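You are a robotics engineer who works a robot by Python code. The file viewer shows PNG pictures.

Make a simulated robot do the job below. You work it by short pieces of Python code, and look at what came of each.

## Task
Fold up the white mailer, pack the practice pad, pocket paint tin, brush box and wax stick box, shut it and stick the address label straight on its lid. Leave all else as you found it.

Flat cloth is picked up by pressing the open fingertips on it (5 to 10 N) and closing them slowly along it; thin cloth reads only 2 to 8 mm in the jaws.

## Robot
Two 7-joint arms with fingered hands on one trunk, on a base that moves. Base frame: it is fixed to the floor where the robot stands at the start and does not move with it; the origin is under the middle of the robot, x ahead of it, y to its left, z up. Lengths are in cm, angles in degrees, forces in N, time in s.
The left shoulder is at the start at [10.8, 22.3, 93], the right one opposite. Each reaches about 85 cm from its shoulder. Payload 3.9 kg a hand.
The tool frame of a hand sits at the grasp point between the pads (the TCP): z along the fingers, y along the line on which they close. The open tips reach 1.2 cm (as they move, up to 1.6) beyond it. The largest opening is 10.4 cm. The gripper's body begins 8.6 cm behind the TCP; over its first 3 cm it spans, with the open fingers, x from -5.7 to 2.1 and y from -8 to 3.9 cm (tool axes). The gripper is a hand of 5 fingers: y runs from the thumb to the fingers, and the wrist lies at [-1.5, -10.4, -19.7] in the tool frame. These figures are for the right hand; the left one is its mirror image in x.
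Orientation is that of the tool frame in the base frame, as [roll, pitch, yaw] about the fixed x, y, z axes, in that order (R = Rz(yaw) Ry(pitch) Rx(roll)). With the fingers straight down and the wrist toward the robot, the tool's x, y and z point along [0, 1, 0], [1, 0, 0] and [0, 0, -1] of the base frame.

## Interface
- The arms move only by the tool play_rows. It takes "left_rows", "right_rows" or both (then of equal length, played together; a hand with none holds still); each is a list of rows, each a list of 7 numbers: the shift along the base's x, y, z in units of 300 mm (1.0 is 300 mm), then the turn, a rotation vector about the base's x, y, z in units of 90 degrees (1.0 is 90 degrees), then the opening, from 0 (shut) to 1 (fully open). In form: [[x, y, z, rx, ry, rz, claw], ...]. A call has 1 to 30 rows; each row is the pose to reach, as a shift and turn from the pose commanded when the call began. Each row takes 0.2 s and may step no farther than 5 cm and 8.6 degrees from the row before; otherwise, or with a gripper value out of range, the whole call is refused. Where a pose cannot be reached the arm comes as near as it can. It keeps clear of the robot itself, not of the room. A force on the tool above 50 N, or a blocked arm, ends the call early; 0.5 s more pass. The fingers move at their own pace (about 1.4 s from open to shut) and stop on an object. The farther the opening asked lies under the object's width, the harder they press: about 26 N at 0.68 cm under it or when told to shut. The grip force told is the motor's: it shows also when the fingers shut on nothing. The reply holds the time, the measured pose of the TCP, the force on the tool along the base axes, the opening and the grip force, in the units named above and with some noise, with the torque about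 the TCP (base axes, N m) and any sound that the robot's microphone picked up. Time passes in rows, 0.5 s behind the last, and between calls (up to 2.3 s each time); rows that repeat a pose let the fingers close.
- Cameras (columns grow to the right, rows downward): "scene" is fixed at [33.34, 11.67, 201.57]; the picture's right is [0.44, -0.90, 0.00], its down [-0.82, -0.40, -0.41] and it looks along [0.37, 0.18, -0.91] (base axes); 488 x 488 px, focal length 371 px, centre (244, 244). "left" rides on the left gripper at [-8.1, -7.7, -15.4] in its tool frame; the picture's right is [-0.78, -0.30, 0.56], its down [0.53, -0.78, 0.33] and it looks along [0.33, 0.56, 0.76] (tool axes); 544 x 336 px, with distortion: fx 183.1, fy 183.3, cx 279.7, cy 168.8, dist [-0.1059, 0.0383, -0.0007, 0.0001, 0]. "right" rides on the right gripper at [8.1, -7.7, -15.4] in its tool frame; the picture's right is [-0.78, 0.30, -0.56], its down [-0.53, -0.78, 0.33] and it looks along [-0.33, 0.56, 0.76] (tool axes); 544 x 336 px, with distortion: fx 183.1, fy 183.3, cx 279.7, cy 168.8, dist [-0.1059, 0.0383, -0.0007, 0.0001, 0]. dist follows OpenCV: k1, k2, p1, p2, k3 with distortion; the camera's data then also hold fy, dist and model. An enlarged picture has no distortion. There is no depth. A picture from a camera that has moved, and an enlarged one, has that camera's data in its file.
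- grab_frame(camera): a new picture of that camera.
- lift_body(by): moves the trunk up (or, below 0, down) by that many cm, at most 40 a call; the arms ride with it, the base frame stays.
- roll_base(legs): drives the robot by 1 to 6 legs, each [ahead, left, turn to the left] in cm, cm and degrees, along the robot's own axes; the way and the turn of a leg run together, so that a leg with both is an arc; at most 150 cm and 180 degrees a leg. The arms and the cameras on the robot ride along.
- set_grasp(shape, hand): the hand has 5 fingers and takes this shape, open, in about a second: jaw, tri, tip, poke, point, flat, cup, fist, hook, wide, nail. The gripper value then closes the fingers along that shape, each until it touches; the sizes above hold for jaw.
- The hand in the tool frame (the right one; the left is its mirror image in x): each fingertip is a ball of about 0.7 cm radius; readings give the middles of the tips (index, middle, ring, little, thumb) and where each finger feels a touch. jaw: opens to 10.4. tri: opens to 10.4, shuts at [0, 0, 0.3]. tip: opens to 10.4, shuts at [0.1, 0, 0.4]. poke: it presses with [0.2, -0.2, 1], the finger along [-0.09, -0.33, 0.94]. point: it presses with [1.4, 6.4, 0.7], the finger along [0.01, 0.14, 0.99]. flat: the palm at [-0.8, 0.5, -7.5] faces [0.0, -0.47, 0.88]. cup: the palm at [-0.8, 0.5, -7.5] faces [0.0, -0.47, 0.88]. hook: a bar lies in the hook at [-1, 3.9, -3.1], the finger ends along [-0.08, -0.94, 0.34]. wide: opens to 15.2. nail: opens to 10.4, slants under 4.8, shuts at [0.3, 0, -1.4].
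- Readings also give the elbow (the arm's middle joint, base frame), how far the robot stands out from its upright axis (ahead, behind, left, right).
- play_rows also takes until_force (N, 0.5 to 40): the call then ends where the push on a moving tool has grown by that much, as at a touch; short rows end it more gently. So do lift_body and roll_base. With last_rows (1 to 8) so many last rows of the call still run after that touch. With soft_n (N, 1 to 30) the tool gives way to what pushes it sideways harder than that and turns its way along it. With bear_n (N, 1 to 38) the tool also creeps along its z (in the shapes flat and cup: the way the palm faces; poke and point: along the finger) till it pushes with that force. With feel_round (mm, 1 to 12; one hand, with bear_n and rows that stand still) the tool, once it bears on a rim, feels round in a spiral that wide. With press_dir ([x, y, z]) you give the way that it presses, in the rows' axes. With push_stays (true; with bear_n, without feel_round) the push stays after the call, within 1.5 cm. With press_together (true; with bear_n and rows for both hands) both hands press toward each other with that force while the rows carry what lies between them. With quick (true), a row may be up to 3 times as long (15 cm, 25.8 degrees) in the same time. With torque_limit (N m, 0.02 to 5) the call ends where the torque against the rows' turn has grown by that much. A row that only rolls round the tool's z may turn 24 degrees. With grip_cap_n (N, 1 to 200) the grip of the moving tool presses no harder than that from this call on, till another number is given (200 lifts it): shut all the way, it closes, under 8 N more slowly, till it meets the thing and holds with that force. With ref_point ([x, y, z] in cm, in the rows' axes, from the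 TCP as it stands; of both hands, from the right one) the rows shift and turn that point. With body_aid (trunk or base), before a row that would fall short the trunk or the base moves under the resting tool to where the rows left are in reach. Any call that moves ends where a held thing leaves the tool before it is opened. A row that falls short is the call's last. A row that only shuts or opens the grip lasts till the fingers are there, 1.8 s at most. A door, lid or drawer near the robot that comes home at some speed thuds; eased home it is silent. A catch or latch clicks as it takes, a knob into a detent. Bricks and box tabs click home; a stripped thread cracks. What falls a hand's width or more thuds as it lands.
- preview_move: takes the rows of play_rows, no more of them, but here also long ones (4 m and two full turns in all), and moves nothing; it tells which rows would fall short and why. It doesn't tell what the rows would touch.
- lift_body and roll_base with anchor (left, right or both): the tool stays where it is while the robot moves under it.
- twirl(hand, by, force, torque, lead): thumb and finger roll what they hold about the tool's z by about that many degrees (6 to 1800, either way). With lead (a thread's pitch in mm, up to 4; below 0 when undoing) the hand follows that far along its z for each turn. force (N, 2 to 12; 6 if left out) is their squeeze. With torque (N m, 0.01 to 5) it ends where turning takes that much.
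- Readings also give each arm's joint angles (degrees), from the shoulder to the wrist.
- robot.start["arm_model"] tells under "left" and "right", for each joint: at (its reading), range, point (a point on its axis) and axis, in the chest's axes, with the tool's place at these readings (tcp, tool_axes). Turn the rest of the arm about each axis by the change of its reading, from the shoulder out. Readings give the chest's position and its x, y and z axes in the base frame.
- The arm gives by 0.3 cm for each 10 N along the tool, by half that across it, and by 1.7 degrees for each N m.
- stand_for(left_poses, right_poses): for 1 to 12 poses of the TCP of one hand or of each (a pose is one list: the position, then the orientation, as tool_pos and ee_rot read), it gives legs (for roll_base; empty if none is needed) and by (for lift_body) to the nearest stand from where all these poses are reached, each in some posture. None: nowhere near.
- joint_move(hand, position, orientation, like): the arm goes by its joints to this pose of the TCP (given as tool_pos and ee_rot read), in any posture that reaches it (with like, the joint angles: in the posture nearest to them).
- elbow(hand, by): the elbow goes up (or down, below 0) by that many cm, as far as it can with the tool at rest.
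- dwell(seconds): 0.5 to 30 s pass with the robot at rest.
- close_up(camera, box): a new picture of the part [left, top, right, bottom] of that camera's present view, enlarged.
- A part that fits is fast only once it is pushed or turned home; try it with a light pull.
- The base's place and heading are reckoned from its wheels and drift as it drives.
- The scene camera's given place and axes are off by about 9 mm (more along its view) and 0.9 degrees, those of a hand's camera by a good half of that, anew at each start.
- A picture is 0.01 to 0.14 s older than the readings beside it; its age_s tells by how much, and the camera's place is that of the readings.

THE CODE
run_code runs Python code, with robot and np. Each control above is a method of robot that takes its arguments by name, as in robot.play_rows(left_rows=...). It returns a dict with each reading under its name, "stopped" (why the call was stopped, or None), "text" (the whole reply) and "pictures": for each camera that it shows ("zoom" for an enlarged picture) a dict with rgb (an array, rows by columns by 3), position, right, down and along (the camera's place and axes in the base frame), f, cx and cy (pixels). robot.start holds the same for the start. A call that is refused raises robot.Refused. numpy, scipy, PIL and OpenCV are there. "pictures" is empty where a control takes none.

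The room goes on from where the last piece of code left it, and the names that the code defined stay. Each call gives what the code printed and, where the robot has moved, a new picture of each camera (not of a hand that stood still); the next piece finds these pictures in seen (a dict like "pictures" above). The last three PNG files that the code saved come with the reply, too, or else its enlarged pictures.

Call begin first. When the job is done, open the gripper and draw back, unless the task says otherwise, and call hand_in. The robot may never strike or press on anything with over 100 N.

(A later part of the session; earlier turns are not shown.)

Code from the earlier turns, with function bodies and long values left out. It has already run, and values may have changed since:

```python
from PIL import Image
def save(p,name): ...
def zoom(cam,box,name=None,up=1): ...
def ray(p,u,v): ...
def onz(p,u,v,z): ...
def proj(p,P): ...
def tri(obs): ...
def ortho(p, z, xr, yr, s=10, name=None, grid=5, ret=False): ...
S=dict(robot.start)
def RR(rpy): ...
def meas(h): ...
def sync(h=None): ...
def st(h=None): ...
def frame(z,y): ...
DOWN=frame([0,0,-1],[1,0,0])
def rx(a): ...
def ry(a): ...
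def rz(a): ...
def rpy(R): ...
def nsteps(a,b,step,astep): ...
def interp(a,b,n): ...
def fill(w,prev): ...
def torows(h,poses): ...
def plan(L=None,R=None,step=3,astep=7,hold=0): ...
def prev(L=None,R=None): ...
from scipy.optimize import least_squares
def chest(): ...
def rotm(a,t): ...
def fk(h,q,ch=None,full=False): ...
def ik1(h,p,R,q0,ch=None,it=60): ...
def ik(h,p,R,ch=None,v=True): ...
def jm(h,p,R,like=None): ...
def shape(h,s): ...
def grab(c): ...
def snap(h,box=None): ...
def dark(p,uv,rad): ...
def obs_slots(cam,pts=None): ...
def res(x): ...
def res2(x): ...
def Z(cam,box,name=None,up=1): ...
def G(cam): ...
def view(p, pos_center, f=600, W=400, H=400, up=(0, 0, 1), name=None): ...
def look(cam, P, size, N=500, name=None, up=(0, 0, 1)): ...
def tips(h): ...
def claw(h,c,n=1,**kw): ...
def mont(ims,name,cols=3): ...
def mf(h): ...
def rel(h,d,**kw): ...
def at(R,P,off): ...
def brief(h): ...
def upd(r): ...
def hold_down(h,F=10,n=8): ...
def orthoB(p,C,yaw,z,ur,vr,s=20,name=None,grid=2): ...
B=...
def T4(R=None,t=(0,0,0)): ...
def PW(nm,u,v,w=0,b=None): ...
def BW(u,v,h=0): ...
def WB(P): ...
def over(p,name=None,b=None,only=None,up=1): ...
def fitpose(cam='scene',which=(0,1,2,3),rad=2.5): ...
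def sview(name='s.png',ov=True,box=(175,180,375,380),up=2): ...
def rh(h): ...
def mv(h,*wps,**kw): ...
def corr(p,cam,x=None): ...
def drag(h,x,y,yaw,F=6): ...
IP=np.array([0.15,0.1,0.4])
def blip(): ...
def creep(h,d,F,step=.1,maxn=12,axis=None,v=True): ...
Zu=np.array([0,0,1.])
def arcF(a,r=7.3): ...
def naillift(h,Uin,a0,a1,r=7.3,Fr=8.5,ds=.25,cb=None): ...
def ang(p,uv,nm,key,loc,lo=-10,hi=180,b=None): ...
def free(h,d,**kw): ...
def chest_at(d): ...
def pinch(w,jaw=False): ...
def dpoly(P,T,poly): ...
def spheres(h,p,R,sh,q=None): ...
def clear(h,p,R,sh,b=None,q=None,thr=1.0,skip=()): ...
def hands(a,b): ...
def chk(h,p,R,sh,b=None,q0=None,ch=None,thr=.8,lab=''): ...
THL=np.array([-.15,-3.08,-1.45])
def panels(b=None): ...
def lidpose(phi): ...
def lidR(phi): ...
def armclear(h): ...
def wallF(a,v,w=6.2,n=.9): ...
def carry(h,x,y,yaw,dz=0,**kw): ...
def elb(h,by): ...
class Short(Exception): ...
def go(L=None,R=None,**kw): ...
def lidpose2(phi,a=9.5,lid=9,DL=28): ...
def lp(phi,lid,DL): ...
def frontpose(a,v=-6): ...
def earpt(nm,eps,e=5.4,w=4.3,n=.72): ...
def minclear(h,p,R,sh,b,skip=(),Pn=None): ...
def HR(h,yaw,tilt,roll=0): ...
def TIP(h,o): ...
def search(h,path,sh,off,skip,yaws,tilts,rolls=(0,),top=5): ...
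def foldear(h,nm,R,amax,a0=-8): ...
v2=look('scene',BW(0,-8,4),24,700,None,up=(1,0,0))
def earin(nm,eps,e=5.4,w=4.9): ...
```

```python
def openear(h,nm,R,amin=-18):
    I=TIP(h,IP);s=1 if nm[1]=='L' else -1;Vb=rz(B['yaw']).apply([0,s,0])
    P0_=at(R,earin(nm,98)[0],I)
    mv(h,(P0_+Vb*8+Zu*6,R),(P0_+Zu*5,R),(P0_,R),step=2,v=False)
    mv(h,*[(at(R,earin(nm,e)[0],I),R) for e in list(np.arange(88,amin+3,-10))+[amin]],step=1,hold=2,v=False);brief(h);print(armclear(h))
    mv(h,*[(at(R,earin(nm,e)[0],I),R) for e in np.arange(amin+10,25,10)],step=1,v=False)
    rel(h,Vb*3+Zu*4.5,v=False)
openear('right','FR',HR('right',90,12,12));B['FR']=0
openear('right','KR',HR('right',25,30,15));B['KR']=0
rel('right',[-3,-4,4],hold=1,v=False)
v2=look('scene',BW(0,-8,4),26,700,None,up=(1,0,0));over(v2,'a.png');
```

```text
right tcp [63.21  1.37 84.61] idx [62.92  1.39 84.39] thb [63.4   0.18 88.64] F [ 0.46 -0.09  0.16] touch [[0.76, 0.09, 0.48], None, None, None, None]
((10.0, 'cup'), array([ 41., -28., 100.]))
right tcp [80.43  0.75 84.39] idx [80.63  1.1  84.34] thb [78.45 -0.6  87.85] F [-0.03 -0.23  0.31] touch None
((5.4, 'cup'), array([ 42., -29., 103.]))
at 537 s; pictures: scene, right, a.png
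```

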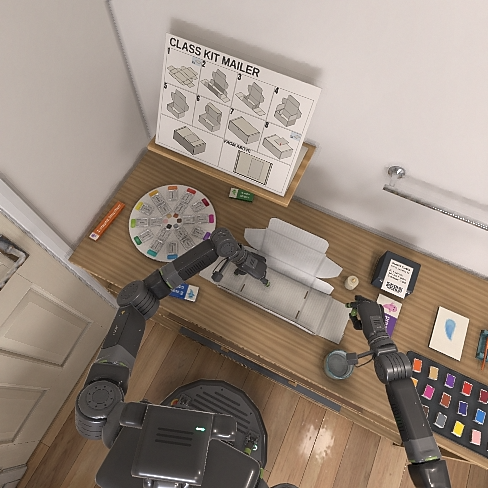

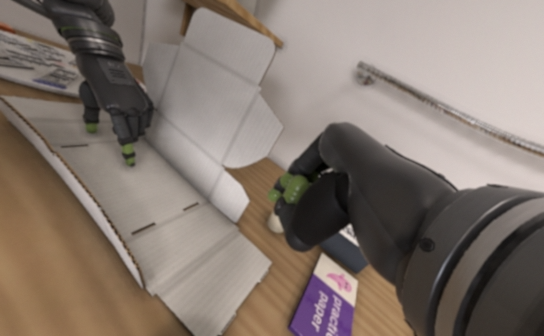

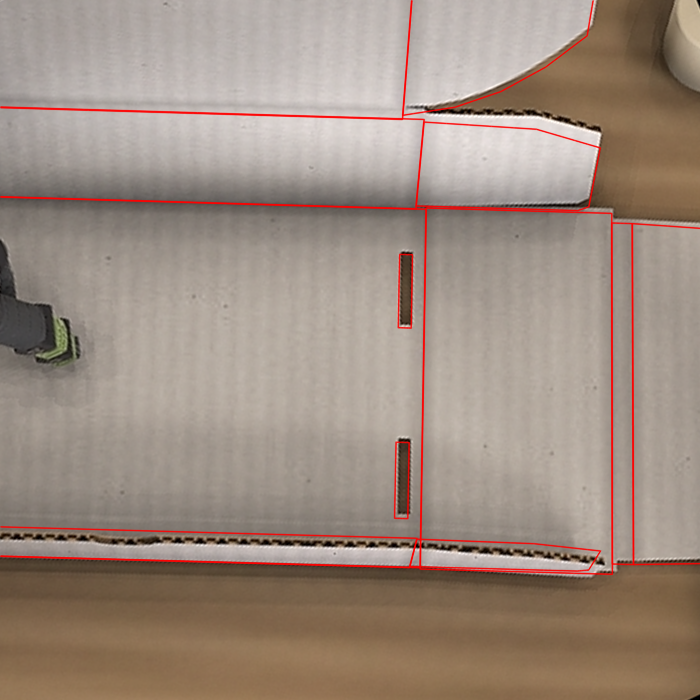

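```python
B.update(K=81,F=81,KR=-2,FR=-2)
print(clear('left',*meas('left'),pinch(10.4),dict(B,F=134),thr=1.5))
mv('right',([64,2,96],rz(15)*ry(-8)*DOWN),v=False)
shape('right','nail');claw('right',.45,2)
p,R=frontpose(72)
mv('right',(p+[0,0,6],R),(p,R),step=1.5,v=False)
mv('right',*[frontpose(a) for a in list(np.arange(78,133,6))+[137]],step=1,hold=4,v=False);brief('right');t=WB(tips('right')[4]);print(t,np.degrees(np.arctan2(t[2]+.13,-(t[0]+7.2)))+8.2);brief('left')
mv('right',*[frontpose(a) for a in (130,122,114,106,98,90,82,78)],step=1,v=False)
rel('right',[0,0,4],v=False);rel('right',[-3,-12,7],hold=1,v=False)
v2=look('scene',BW(-2,0,4),40,800,None,up=(1,0,0));over(v2,'a.png',b=dict(B,F=94));
```

```text
[(-0.4, 'T', 'SL'), (-0.1, 'I', 'base'), (-0.1, 'T', 'table'), (0.2, 'I', 'table'), (1.3, 'tm', 'FL'), (1.4, 'ip', 'F')]
right nail [[-0.01, 5.53, 0.27], [-0.91, -0.36, -4.64], [-2.46, -0.63, -5.47], [-3.59, -0.8, -6.18], [0.12, -5.52, 0.26]] 9.54 None
right tcp [71.65 11.7  83.02] idx [74.65 12.35 84.33] thb [68.52 11.25 84.49] F [-4.59  0.93  1.98] touch [None, None, None, None, [-0.36, -2.56, -0.52]]
[-3.62 -5.86  5.19] 132.1182019488081
left tcp [72.5  25.35 80.07] idx [72.97 19.91 79.75] thb [71.95 31.24 79.85] F [ 0.28 -0.5  22.53] touch [[-0.37, 5.93, 0.9], None, None, None, [-0.41, -6.44, 0.68]]
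at 556 s; pictures: scene, right, a.png
```

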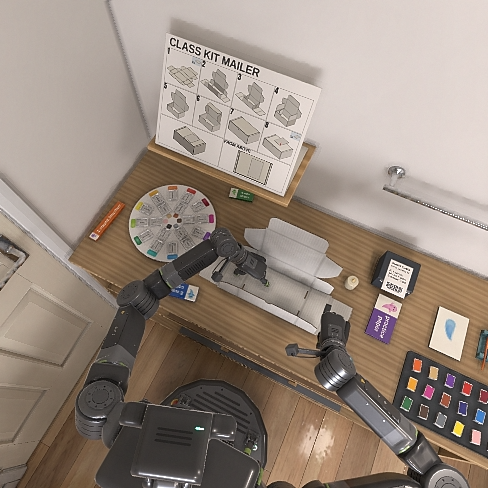

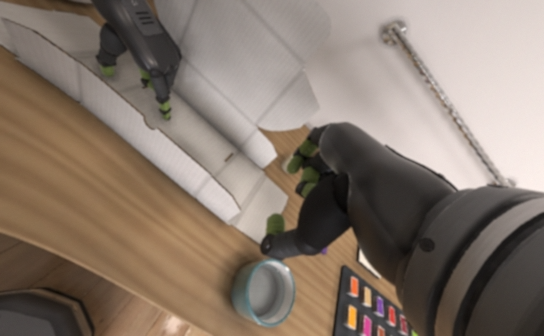

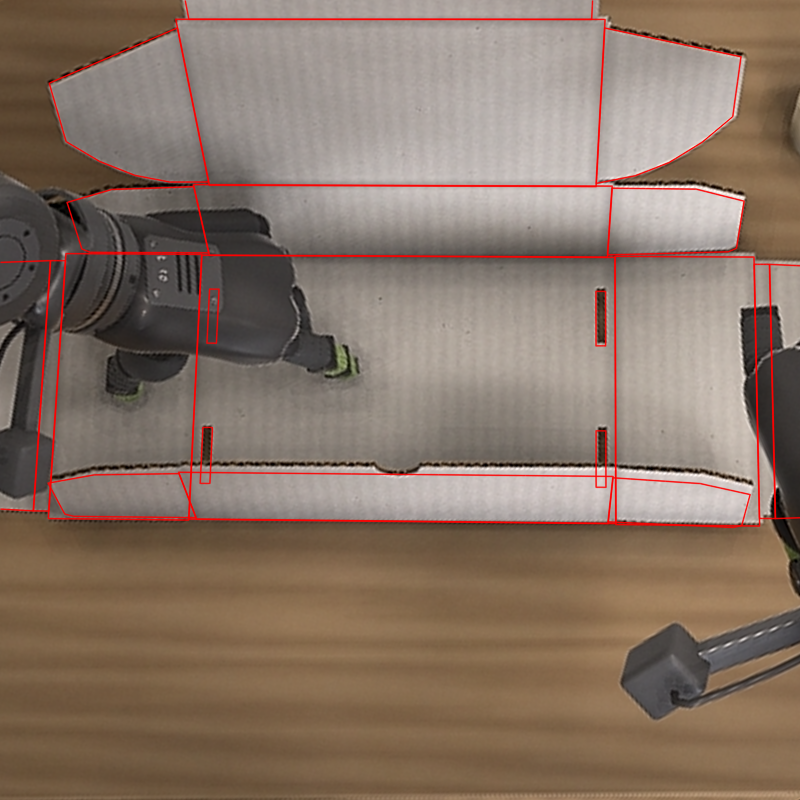

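```python
B.update(F=97)
def lidp(phi,lid,DL,psi=None):
    b=dict(B,K=phi,lid=lid,DL=DL);P=PW('DL',9.5,4.75,-.9,b)
    psi=np.interp(phi,[80,105,133],[66,78,88]) if psi is None else psi
    R=rz(B['yaw'])*ry(-psi)*rz(-90)*ry(-27)*DOWN
    return at(R,P,THL),R,b
q=None
for a in [(81,-1.5,14),(100,4,22),(120,8,28),(133,9,29)]:
    p,R,b=lidp(*a);q=chk('left',p,R,'nail',b,q,thr=2)
path=[(BW(-1,-21.5,.58),lidp(*a)[2]) for a in[(100,4,22),(133,9,29)]]
search('right',path,'poke',IP,{('I','IR'),('I','table'),('id','IR'),('id','table')},(50,70,90),(15,22),(0,))
blip()
```

```text
left [82.3 27.9 95.8] [  55   24  -22   74   99  -62 -124] err 0.0 m 47 [(-0.0, 'T', 'DL'), (0.6, 'ti', 'DL'), (1.8, 'tm', 'DL')]
 left [75.2 28.  95.4] [  39   26  -15   96   95  -59 -126] err 0.0 m 46 [(-0.0, 'T', 'DL'), (0.8, 'ti', 'DL'), (1.7, 't2', 'DL'), (1.7, 'tm', 'DL')]
 left [69.1 28.  92.1] [  23   24   -7  108   94  -58 -136] err 0.0 m 36 [(-0.0, 'T', 'DL'), (1.0, 'ti', 'DL'), (1.3, 't2', 'DL'), (1.5, 'd2', 'DL'), (1.6, 'tm', 'DL')]
 left [66.3 28.1 89.2] [  14   18   -1  110   93  -62 -147] err 0.0 m 25 [(-0.5, 'cam', 'table'), (-0.0, 'T', 'DL'), (1.0, 'ti', 'DL'), (1.2, 'd2', 'DL'), (1.2, 't2', 'DL'), (1.7, 'p4', 'tuck'), (1.7, 'tm', 'DL')]
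(1.91, 'I', 'TR') yaw 90 tilt 22 roll 0 ik [(np.float64(0.0), 37), (np.float64(0.0), 37)]
(1.91, 'I', 'TR') yaw 90 tilt 15 roll 0 ik [(np.float64(0.0), 40), (np.float64(0.0), 40)]
(1.91, 'I', 'TR') yaw 70 tilt 22 roll 0 ik [(np.float64(0.0), 38), (np.float64(0.0), 38)]
(1.91, 'I', 'TR') yaw 70 tilt 15 roll 0 ik [(np.float64(0.0), 43), (np.float64(0.0), 43)]
(1.56, 'tb', 'cup') yaw 50 tilt 15 roll 0 ik [(np.float64(0.0), 49), (np.float64(0.0), 49)]
at 556 s; pictures: none, as the robot has not moved
```

```python
def lidp(phi,lid,DL,psi=None):
    b=dict(B,K=phi,lid=lid,DL=DL);P=PW('DL',9.5,4.75,-.9,b)
    psi=np.interp(phi,[80,105,133],[66,76,78]) if psi is None else psi
    R=rz(B['yaw'])*ry(-psi)*rz(-90)*ry(-27)*DOWN
    return at(R,P,THL),R,b
p,R,b=lidp(133,9,29);chk('left',p,R,'nail',b,thr=2.5)
shape('right','poke');Rh=HR('right',80,18)
Ph=at(Rh,BW(-1,-21.5,.58),IP)
mv('right',(Ph+[0,0,10],Rh),(Ph+[0,0,1],Rh),step=2,hold=1,v=False);hold_down('right',24,12)
free('left',[0,0,3]);rel('left',[-1,4,7],v=False);mv('left',([70,42,97],rz(-85)*ry(-10)*DOWN),v=False)
shape('left','nail');claw('left',.45,2)
p,R,b=lidp(79,-1.5,12)
mv('left',(p+[-3,9,0],R),(p+[0,5,0],R),hold=2,v=False);sync('left');mv('left',(p+[0,4,0],R),(p,R),step=1,hold=1,v=False);brief('left');brief('right')
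over(G('left'),'b.png',up=1.5);
```

```text
left [66.4 28.1 89.2] [  20   35  -16  111  101  -47 -134] err 0.0 m 33 [(-0.0, 'T', 'DL'), (0.8, 'd2', 'DL'), (1.0, 'ti', 'DL'), (1.1, 'p3', 'tuck'), (1.1, 't2', 'DL'), (1.3, 'p4', 'tuck'), (1.6, 'cam', 'table')]
right poke [[0.26, 0.29, 0.36], [-0.94, -0.31, -4.37], [-2.39, -0.7, -5.1], [-3.93, -0.87, -5.75], [1.03, 0.06, -3.93]] 0.0 None
None
right tcp [70.71 -4.5  80.08] idx [70.57 -4.36 79.84] thb [69.68 -6.   83.82] F [-2.65 -1.28 17.58] touch [[0.52, 0.39, 1.09], None, None, None, None]
left nail [[-0.03, 5.75, 0.22], [0.88, -0.33, -4.7], [2.6, -0.72, -5.56], [3.64, -0.77, -6.15], [-0.01, -5.92, 0.2]] 9.86 None
left tcp [83.24 27.97 95.54] idx [80.73 25.89 96.59] thb [83.32 31.42 95.46] F [0.  0.8 0.4] touch [None, None, None, None, [0.36, -3.8, -4.45]]
right tcp [71.03 -4.15 79.96] idx [70.92 -3.66 79.68] thb [69.99 -5.68 83.69] F [ 1.7  2.  23.8] touch [[0.46, 0.68, 1.1], None, None, None, None]
at 580 s; pictures: scene, right, left, b.png
```

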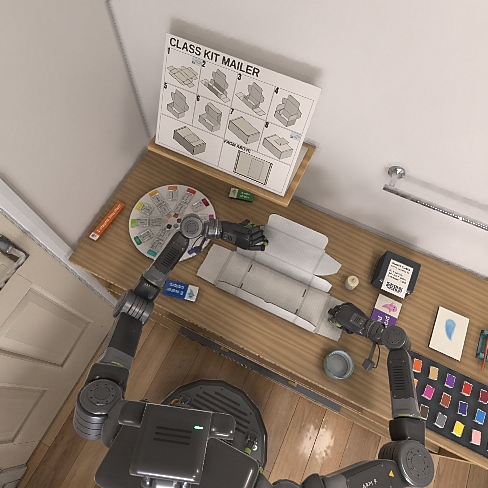

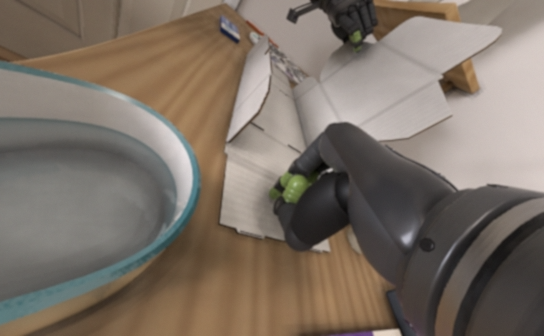

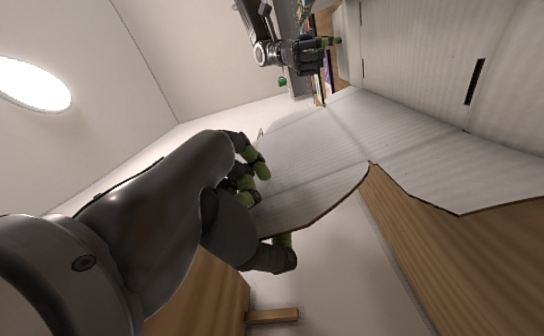

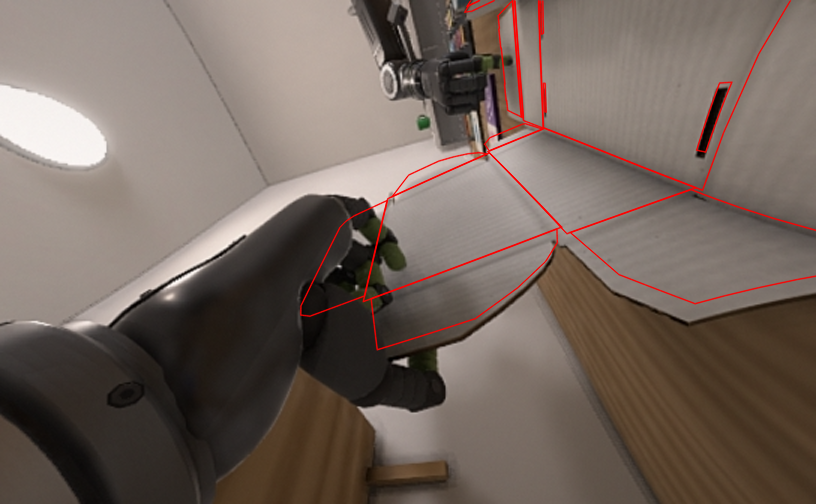

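```python
fitpose('scene',(0,2,3,1),rad=1.2)
Vb=rz(B['yaw']).apply([0,1,0])
def lq(*a): p,R,b=lidp(*a);return p+Vb*.15,R
mv('left',*[lq(*a) for a in[(82,-1,15),(87,1,19),(93,3,22),(100,5,25),(107,7,27),(114,8,28),(120,9,29),(126,9,29),(130,9,29),(133,9,29)]],step=1,hold=4,v=False);brief('left');brief('right');print(armclear('left'))
over(G('left'),'b.png',b=lidp(133,9,29)[2],up=1.5)
mv('left',*[lq(*a) for a in[(128,8,26),(121,7,23),(114,5,20),(107,3,18),(100,1,16),(94,0,14),(90,-1,13)]],step=1,hold=2,v=False);brief('left')
rel('left',Vb*3.5,step=1,v=False);rel('left',[-3,6,0],hold=1,v=False)
fitpose('scene',(0,2,3,1),rad=1.2)
v2=look('scene',BW(3,0,8),46,800,None,up=(1,0,0));over(v2,'a.png',b=dict(B,K=95));
```

```text
pose [72.47 17.8  -0.21] n 2 res [-0.   -0.06  0.    0.06]
left tcp [66.19 28.72 89.34] idx [63.54 26.6  89.85] thb [66.41 32.1  89.28] F [ 1.38 -1.06  0.48] touch [None, [1.53, -0.02, -2.97], None, None, [-0.51, -2.7, -1.42]]
right tcp [70.98 -4.17 79.95] idx [70.93 -3.68 79.74] thb [69.93 -5.69 83.68] F [ 1.81  2.33 22.65] touch [[0.38, 0.67, 1.16], None, None, None, None]
((6.9, 'table'), array([28., 57., 83.]))
left tcp [79.6  28.9  95.83] idx [77.04 26.79 96.71] thb [79.73 32.22 95.67] F [-0.44  0.17 -0.25] touch None
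pose [72.34 17.76  0.29] n 2 res [ 0.   -0.04 -0.    0.04]
at 593 s; pictures: scene, left, b.png, a.png
```

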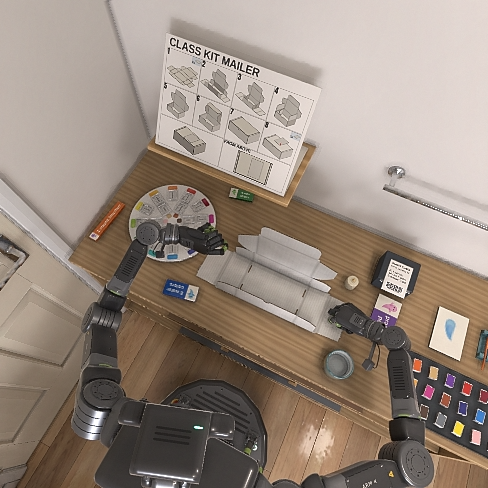

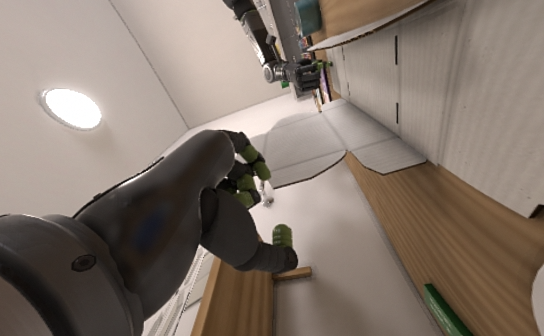

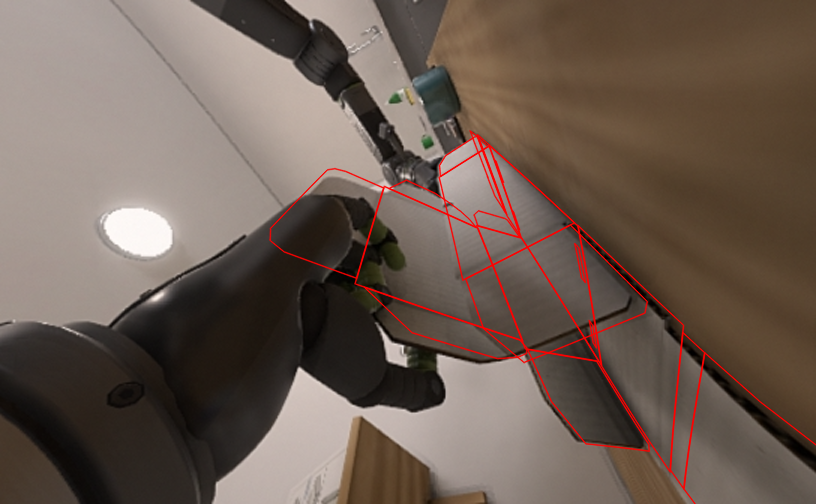

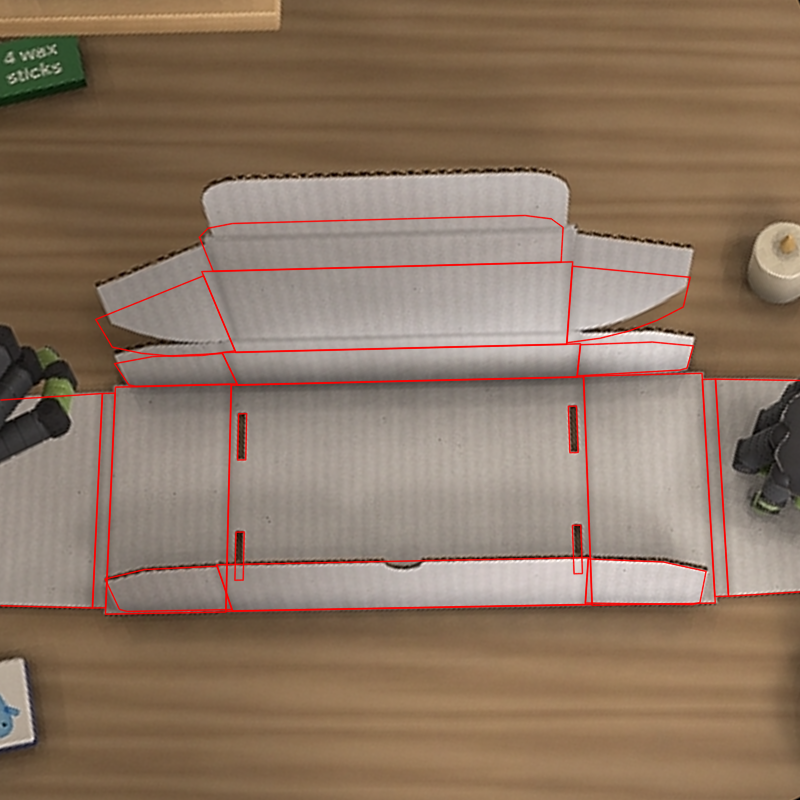

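```python
B.update(K=90,DL=16,F=94)
mv('left',([70,44,97],HR('left',60,25)),v=False);shape('left','poke')
def earpt(nm,eps,e=None,w=4.0,n=.72):
    s=-1 if nm[0]=='F' else 1;t=1 if nm[1]=='L' else -1;b=dict(B);b[nm]=eps
    if e is None: e=np.interp(eps,[0,60,90,125],[5.6,5.0,4.8,5.8])
    return PW(nm,s*w,t*e,-n,b),b
for nm in('KL','FL'):
    print(nm);path=[earpt(nm,e) for e in(-8,25,50,75,95,125)]
    search('left',path,'poke',IP,{('I',nm),('id',nm)},(20,35,50,70,90),(15,25,35,45),(-15,0,15,30))
blip()
```

```text
left poke [[-0.15, 0.56, 0.44], [0.86, -0.36, -4.11], [2.44, -0.63, -4.89], [3.8, -0.75, -5.59], [-1.09, 0.14, -3.81]] 0.01 None
KL
(1.26, 'p4', 'DL') yaw 70 tilt 45 roll -15 ik [(np.float64(0.0), 47), (np.float64(0.0), 49)]
(1.14, 'p4', 'DL') yaw 20 tilt 25 roll 15 ik [(np.float64(0.0), 58), (np.float64(0.0), 41)]
(0.7, 'p3', 'DL') yaw 35 tilt 45 roll 30 ik [(np.float64(0.0), 44), (np.float64(0.0), 45)]
(0.63, 'p3', 'DL') yaw 20 tilt 25 roll 30 ik [(np.float64(0.0), 55), (np.float64(0.0), 49)]
(0.6, 'p4', 'DL') yaw 50 tilt 35 roll 0 ik [(np.float64(0.0), 53), (np.float64(0.0), 49)]
FL
(1.89, 'd2', 'FL') yaw 50 tilt 45 roll 30 ik [(np.float64(0.0), 45), (np.float64(0.0), 45)]
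(1.86, 'd2', 'FL') yaw 70 tilt 45 roll 15 ik [(np.float64(0.0), 38), (np.float64(0.0), 42)]
(1.86, 'd2', 'FL') yaw 50 tilt 35 roll 30 ik [(np.float64(0.0), 49), (np.float64(0.0), 49)]
(1.66, 'ip', 'FL') yaw 90 tilt 45 roll 0 ik [(np.float64(0.0), 31), (np.float64(0.0), 34)]
(1.51, 'k4', 'DL') yaw 70 tilt 35 roll 15 ik [(np.float64(0.0), 41), (np.float64(0.0), 44)]
at 597 s; pictures: scene, left
```

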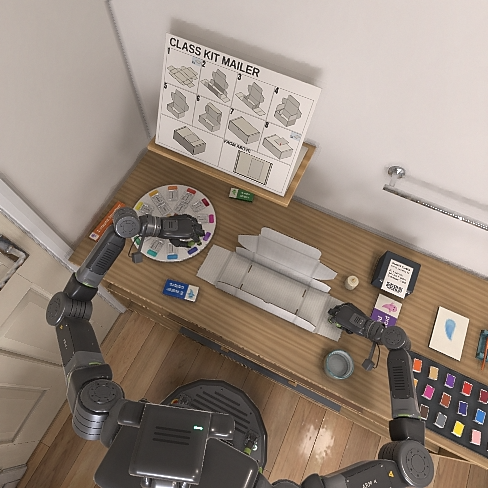

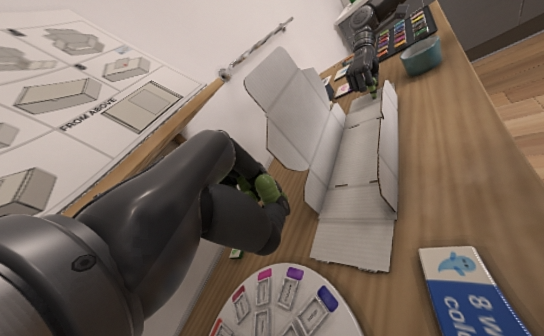

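```python
foldear('left','KL',HR('left',70,45,-15),125);B['KL']=86
rel('left',[-2,2,3],v=False)
foldear('left','FL',HR('left',70,42,15),125);B['FL']=86
rel('left',[0,5,4],hold=1,v=False)
fitpose('scene',(0,2,3,1),rad=1.2)
v2=look('scene',BW(0,6,4),26,800,None,up=(1,0,0));over(v2,'a.png',b=dict(B,F=90,K=88));
```

```text
ARM NEAR left ((2.5, 'table'), array([35., 54., 84.]))
left tcp [74.13 25.37 83.52] idx [74.06 25.15 83.31] thb [71.56 27.4  86.55] F [ 3.73 25.57  5.59] touch [None, None, None, None, [-1.61, -3.28, -6.36]]
[1.76 7.38 4.01] [2.04 7.76 3.87] ((2.5, 'table'), array([35., 54., 84.]))
ARM NEAR left ((2.8, 'table'), array([35., 55., 85.]))
!! left off 1.58 1.7
left tcp [71.06 27.28 83.62] idx [70.81 27.18 83.42] thb [70.38 30.31 86.26] F [ 0.87 28.89  9.2 ] touch [[0.12, 0.82, -2.59], [0.59, 1.65, -2.58], None, None, [-0.01, -1.38, -2.73]]
[-1.48  9.43  4.12] [-1.77  7.76  3.5 ] ((3.8, 'table'), array([40., 54., 88.]))
Traceback (most recent call last):
  File "code84", line 6, in <module>
    fitpose('scene',(0,2,3,1),rad=1.2)
    ~~~~~~~^^^^^^^^^^^^^^^^^^^^^^^^^^^
  File "code24", line 46, in fitpose
    s=least_squares(lambda x:(rz(x[2]).apply(np.c_[A,0*A[:,0]])[:,:2]+x[:2]-Bq).ravel(),[B['x'],B['y'],B['yaw']])
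  File "code24", line 46, in <lambda>
    s=least_squares(lambda x:(rz(x[2]).apply(np.c_[A,0*A[:,0]])[:,:2]+x[:2]-Bq).ravel(),[B['x'],B['y'],B['yaw']])
                                                       ~^^^^^
IndexError: too many indices for array: array is 1-dimensional, but 2 were indexed
at 620 s; pictures: scene, right, left, 679_zoom.png, 680_zoom.png, 681_zoom.png
```

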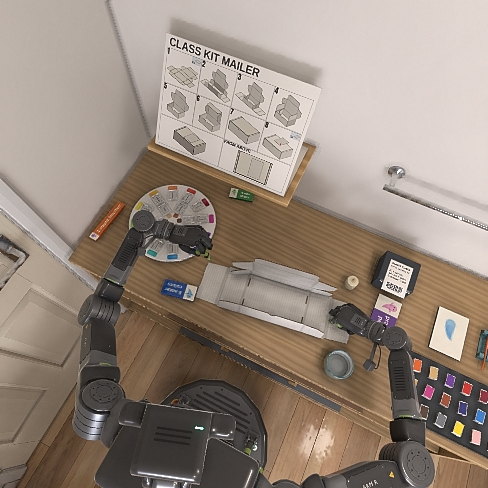

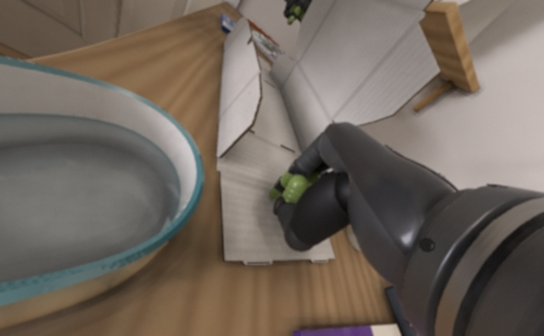

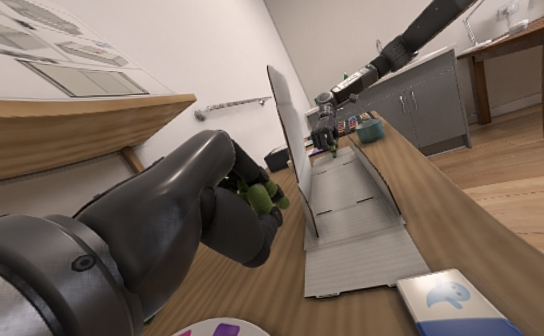

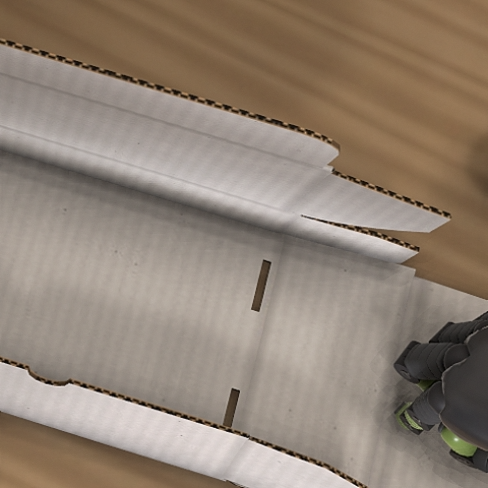

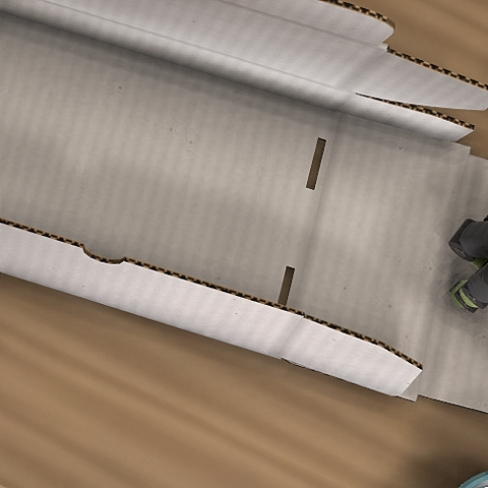

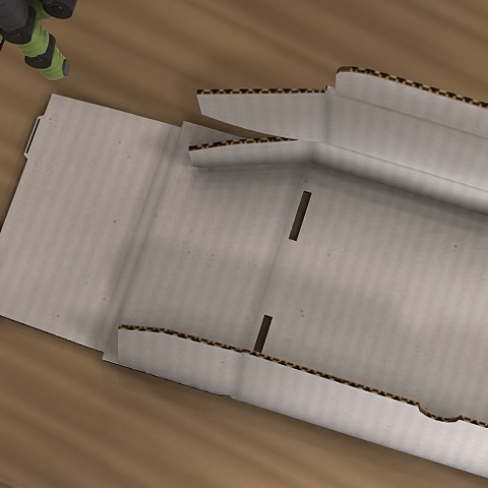

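```python
brief('right');brief('left')
def fitpose(cam='scene',which=(0,1,2,3),rad=2.5):
    loc=[(3.8,10.15),(-3.8,10.15),(3.8,-10.15),(-3.8,-10.15)];A=[];Bq=[];p=G(cam);H,W=p['rgb'].shape[:2]
    for i in which:
        P=BW(*loc[i]);u,v=proj(p,P)[0];w=40;hh=w*H/W
        if not(10<u<W-10 and 10<v<H-10): continue
        z=Z(cam,[max(0,u-w),max(0,v-hh),min(W,u+w),min(H,v+hh)]);f=dark(z,proj(z,P)[0],z['f']*rad/np.linalg.norm(P-z['position']))
        if f is not None: A.append(loc[i]);Bq.append(onz(z,*f[1],79.27)[:2])
    if len(A)<2: print('pose: too few slots');return
    A=np.array(A);Bq=np.array(Bq)
    s=least_squares(lambda x:(rz(x[2]).apply(np.c_[A,0*A[:,0]])[:,:2]+x[:2]-Bq).ravel(),[B['x'],B['y'],B['yaw']])
    print('pose',s.x,'n',len(A),'res',s.fun)
    if np.abs(s.fun).max()<.3: B['x'],B['y'],B['yaw']=s.x
B.update(x=68,y=17.5,yaw=11,KL=20,FL=5)
fitpose('scene',(0,2),rad=2.5)
v2=look('scene',BW(0,2,4),62,1000,None,up=(1,0,0));Image.fromarray(v2['rgb']).save('a.png');over(v2,'b.png');
```

```text
right tcp [70.93 -4.46 79.96] idx [70.91 -4.05 79.76] thb [70.01 -5.84 83.72] F [-1.6 -5.3 23.8] touch [[0.2, 0.69, 0.97], None, None, None, None]
left tcp [69.59 40.12 90.93] idx [69.29 39.88 90.84] thb [68.98 43.03 93.77] F [-0.3  0.7 -0.4] touch None
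pose: too few slots
at 620 s; pictures: a.png, b.png
```

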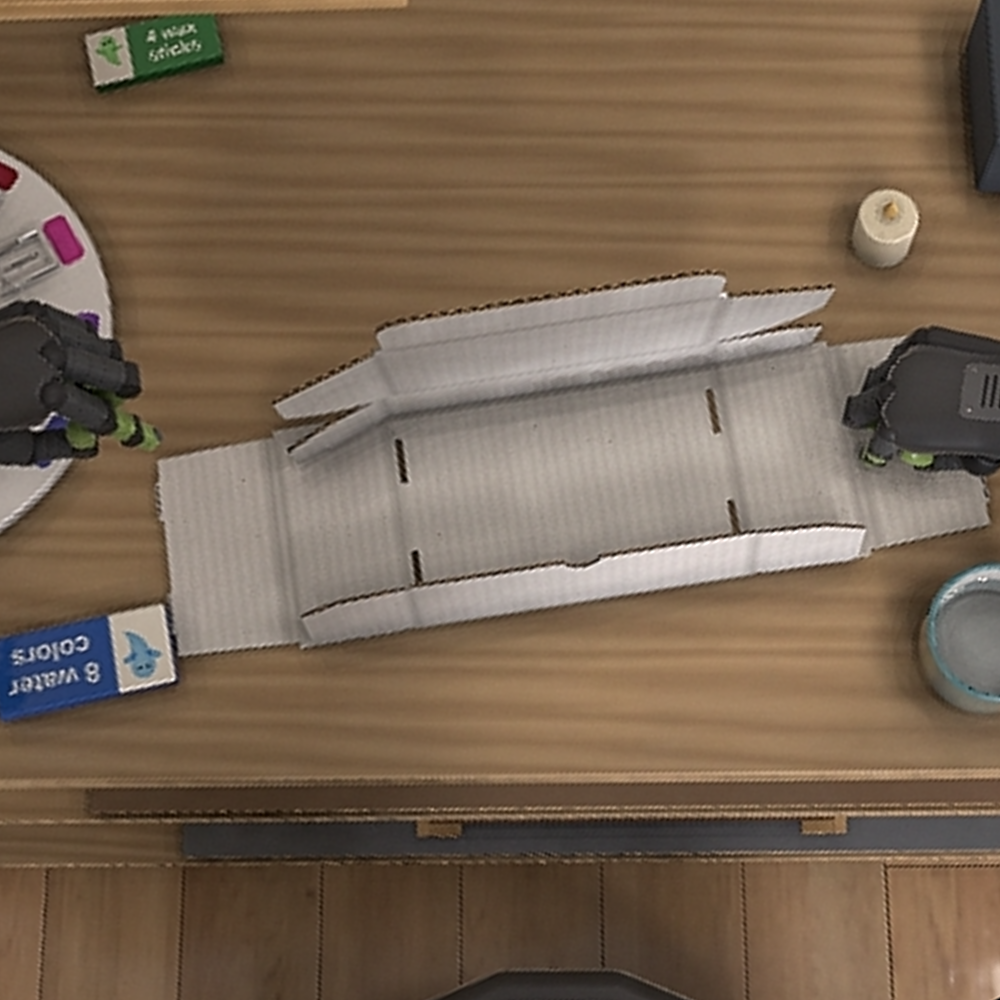

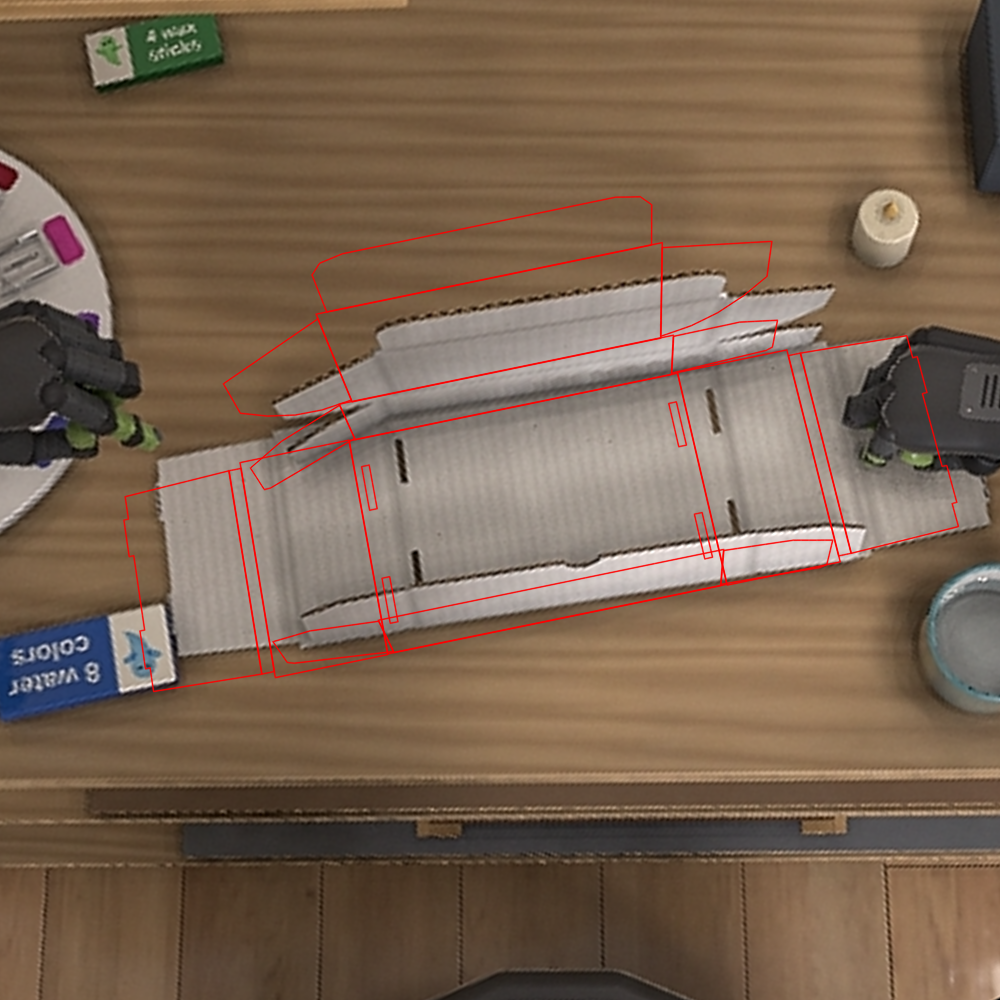

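```python
a=onz(v2,401,461,79.27);b=onz(v2,713,411,79.27);yw=np.degrees(np.arctan2(b[0]-a[0],a[1]-b[1]));c=(a+b)/2-rz(yw).apply([3.8,0,0])
B.update(x=c[0],y=c[1],yaw=yw);print(B['x'],B['y'],B['yaw'])
free('right',[0,0,5]);mv('right',([66,-10,96],HR('right',50,15)),v=False)
fitpose('scene',(0,2),rad=1.5)
B.update(K=98,F=100,KL=20,FL=0)
over(G('left'),'b.png',up=2)
v2=look('scene',BW(0,0,4),48,900,None,up=(1,0,0));over(v2,'a.png');
look('left',BW(0,14,2),22,700,'c.png');
```

```text
69.24037803875689 15.508274988811332 8.345472783252417
pose [69.16 15.64  8.26] n 2 res [ 0.01 -0.04 -0.01  0.04]
at 623 s; pictures: scene, right, b.png, a.png, c.png
```

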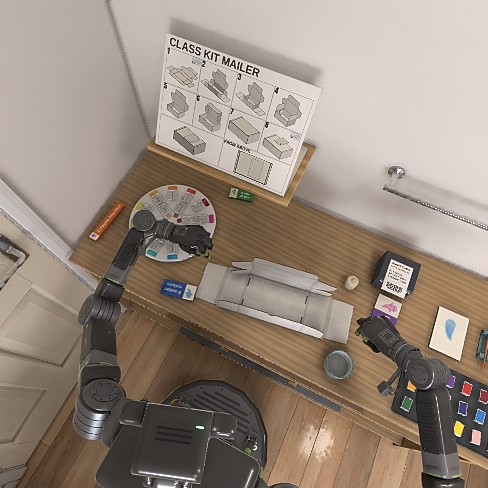

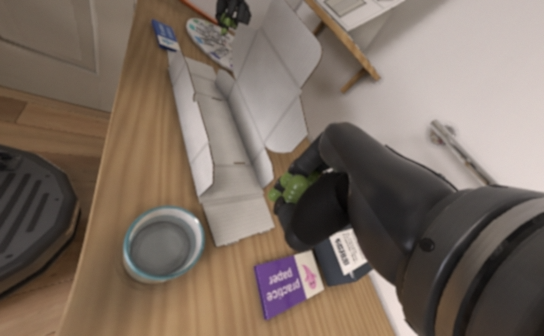

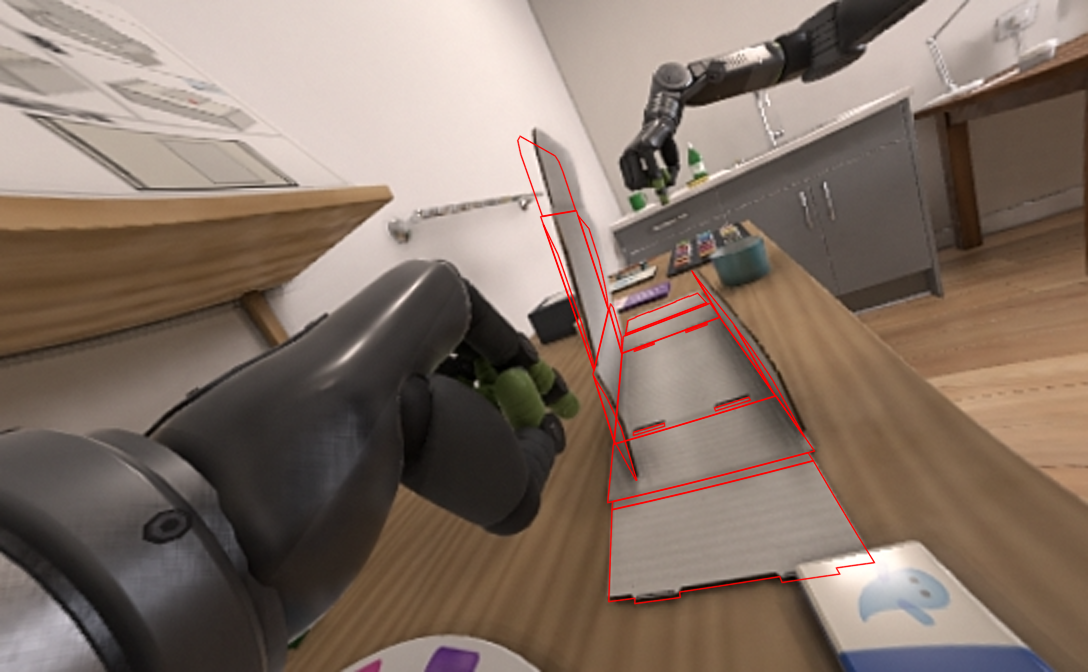

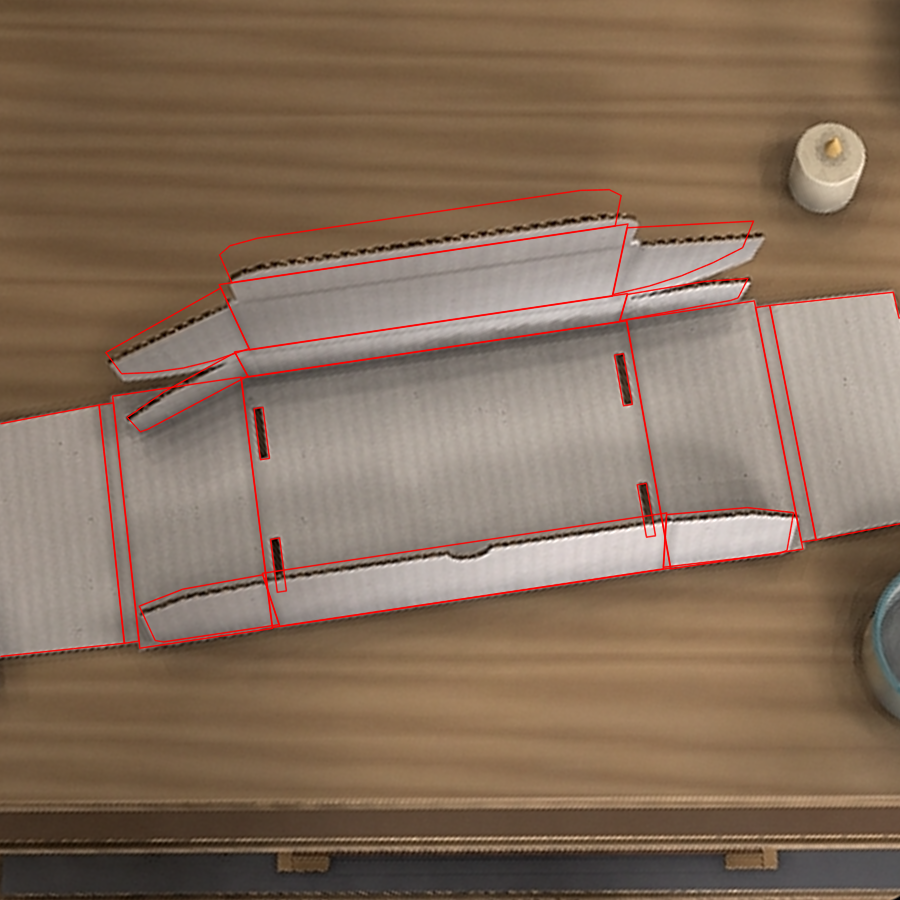

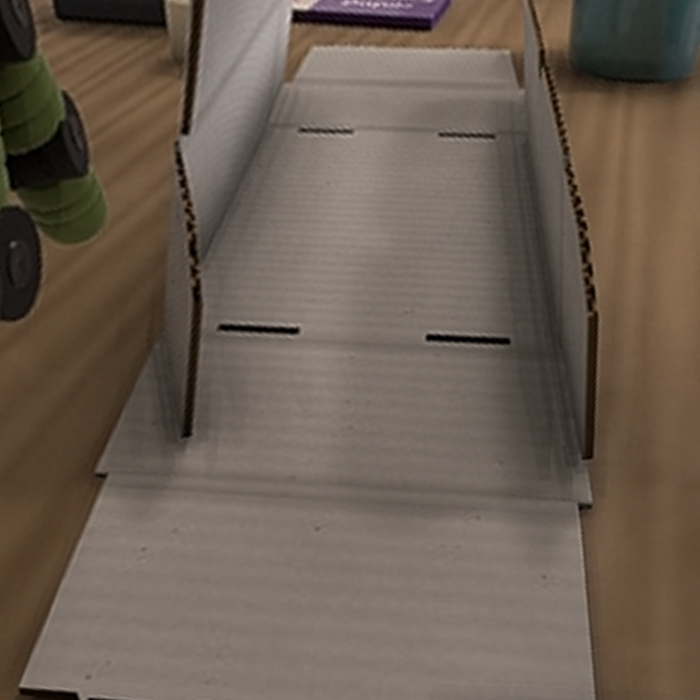

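```python
B.update(K=99,lid=2,F=98,KL=20,FL=-2,FR=0,KR=0)
mv('left',([62,36,98],HR('left',10,10)),v=False);shape('left','jaw');claw('left',.3,2)
RP=rz(B['yaw'])*ry(-2)*DOWN
Pp=PW('F',-5.2,2.2,0)
chk('left',Pp,RP,pinch(3,True),thr=2)
mv('left',(Pp+[0,0,7],RP),v=False,hold=1);sync('left');mv('left',(Pp+[0,0,.3],RP),step=1,hold=1,v=False,until_force=4);brief('left')
claw('left',0,3,grip_cap_n=20);brief('left')
carry('left',71.5,17.3,0,.1)
fitpose('scene',(0,2),rad=2.5)
v2=look('scene',BW(0,0,4),60,800,None,up=(1,0,0));over(v2,'a.png');
```

```text
left jaw [[-0.41, 5.52, 0.36], [1.01, 5.5, 0.39], [2.7, 5.23, 0.22], [4.29, 4.83, -1.39], [0.0, -5.53, 0.33]] 9.6 None
 left [62.4 16.9 84.3] [ 90  16 -95 111  44 -95 103] err 0.0 m 20 [(1.2, 'T', 'F'), (1.4, 'I', 'F'), (1.4, 'M', 'F'), (1.4, 'M', 'F'), (1.8, 'id', 'F')]
left tcp [62.99 16.75 84.63] idx [65.24 16.48 84.43] thb [60.73 16.43 84.25] F [-0.8 -0.9 -0.6] touch None
left tcp [62.83 16.8  84.59] idx [63.29 16.74 84.22] thb [62.02 16.65 84.32] F [-0.15 -0.26  0.  ] touch [[-0.18, 0.0, 0.27], [1.0, 0.01, 0.23], [2.73, -0.26, -0.04], None, [0.11, -0.27, 0.23]]
left tcp [65.22 19.21 84.82] idx [65.67 18.87 84.41] thb [64.4  19.18 84.55] F [ 0.67  0.2  -0.91] touch [[-0.37, 0.07, 0.31], [0.99, -0.11, 0.26], [2.61, -0.41, -0.04], None, [0.14, -0.31, 0.34]]
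pose: too few slots
at 639 s; pictures: scene, left, a.png
```

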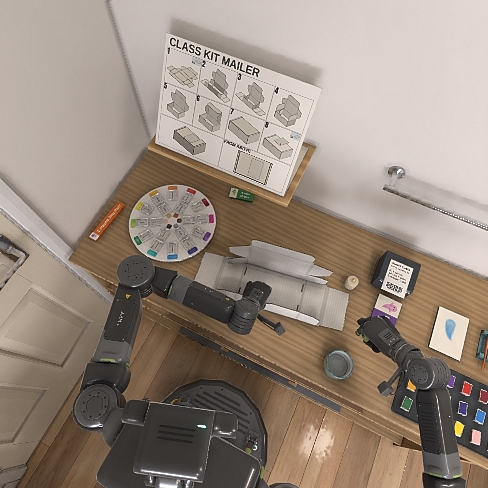

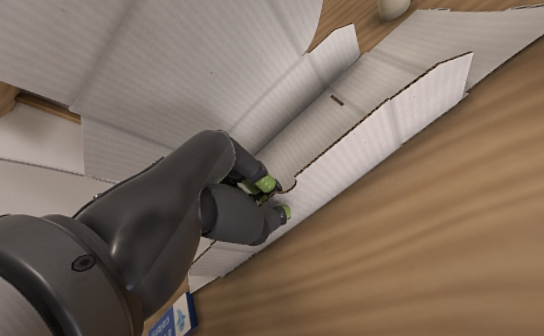

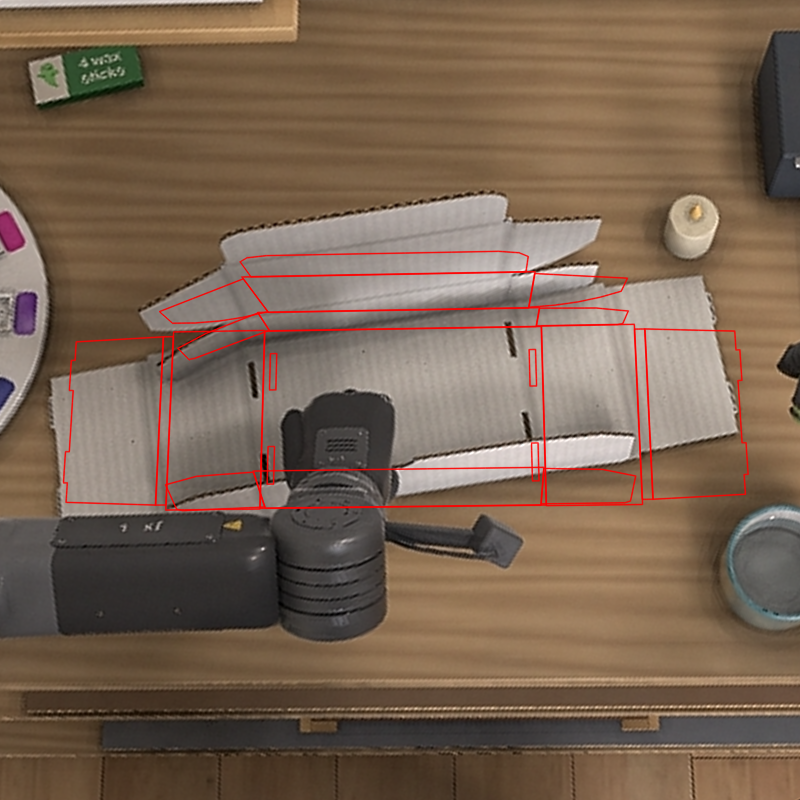

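```python
def setpose(v,pa,pb):
    a=onz(v,*pa,79.27);b=onz(v,*pb,79.27);yw=np.degrees(np.arctan2(b[0]-a[0],a[1]-b[1]));c=(a+b)/2-rz(yw).apply([3.8,0,0])
    B.update(x=c[0],y=c[1],yaw=yw);print(B['x'],B['y'],B['yaw'])
setpose(v2,(253,380),(510,340));fitpose('scene',(0,2),rad=1.5)
Rr=HR('right',75,20)
P1=BW(-4.6,-9.3,4.6);piv=np.array(S['left_tool_pos'])*[1,1,0]
Pc=BW(-6.5+.72,-9.3,4.6);P2=rz(-B['yaw']).apply(Pc-piv)+piv
for P in(P1,P2): print(hands((*meas('left'),pinch(0,True)),(at(Rr,P,IP),Rr,'poke')))
chk('right',at(Rr,P1,IP),Rr,'poke',thr=2)
mv('right',(at(Rr,P1+[0,-8,8],IP),Rr),(at(Rr,P1+[0,0,5],IP),Rr),v=False,hold=1);sync('right')
mv('right',(at(Rr,P1,IP),Rr),(at(Rr,P2+[-.2,0,0],IP),Rr),step=.6,hold=1,v=False,until_force=4);brief('right')
c=rz(-B['yaw']).apply(np.array([B['x'],B['y'],0])-piv)+piv;B.update(x=c[0],y=c[1],yaw=0)
rel('right',[1,0,0],v=False);rel('right',[0,-2,6],v=False);rel('right',[0,-8,2],v=False)
fitpose('scene',(0,2),rad=2)
v2=look('scene',BW(0,0,4),60,800,None,up=(1,0,0));over(v2,'a.png');
```

```text
72.33472792534964 18.38704277409825 8.410301071989114
pose [72.35 18.34  8.53] n 2 res [ 0.01 -0.05 -0.01  0.05]
(8.1, 'ip', 'p2')
(8.3, 'ip', 'p2')
 right [69.3  8.2 84.2] [ 67  40 -62  83 113 -59 -59] err 0.0 m 51 [(-0.1, 'ti', 'FR'), (0.4, 'tk', 'FR'), (0.6, 'id', 'F'), (0.9, 'T', 'F'), (1.0, 'T', 'FR'), (1.0, 'ti', 'F'), (1.1, 'id', 'FR')]
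right tcp [66.19  7.65 84.11] idx [66.    7.88 83.93] thb [65.45  6.13 87.85] F [ 0.7 -0.1  0.2] touch [[1.1, 0.84, -2.26], None, None, None, None]
pose [72.53 17.67  3.29] n 2 res [ 0.   -0.05 -0.    0.05]
at 648 s; pictures: scene, right, a.png
```

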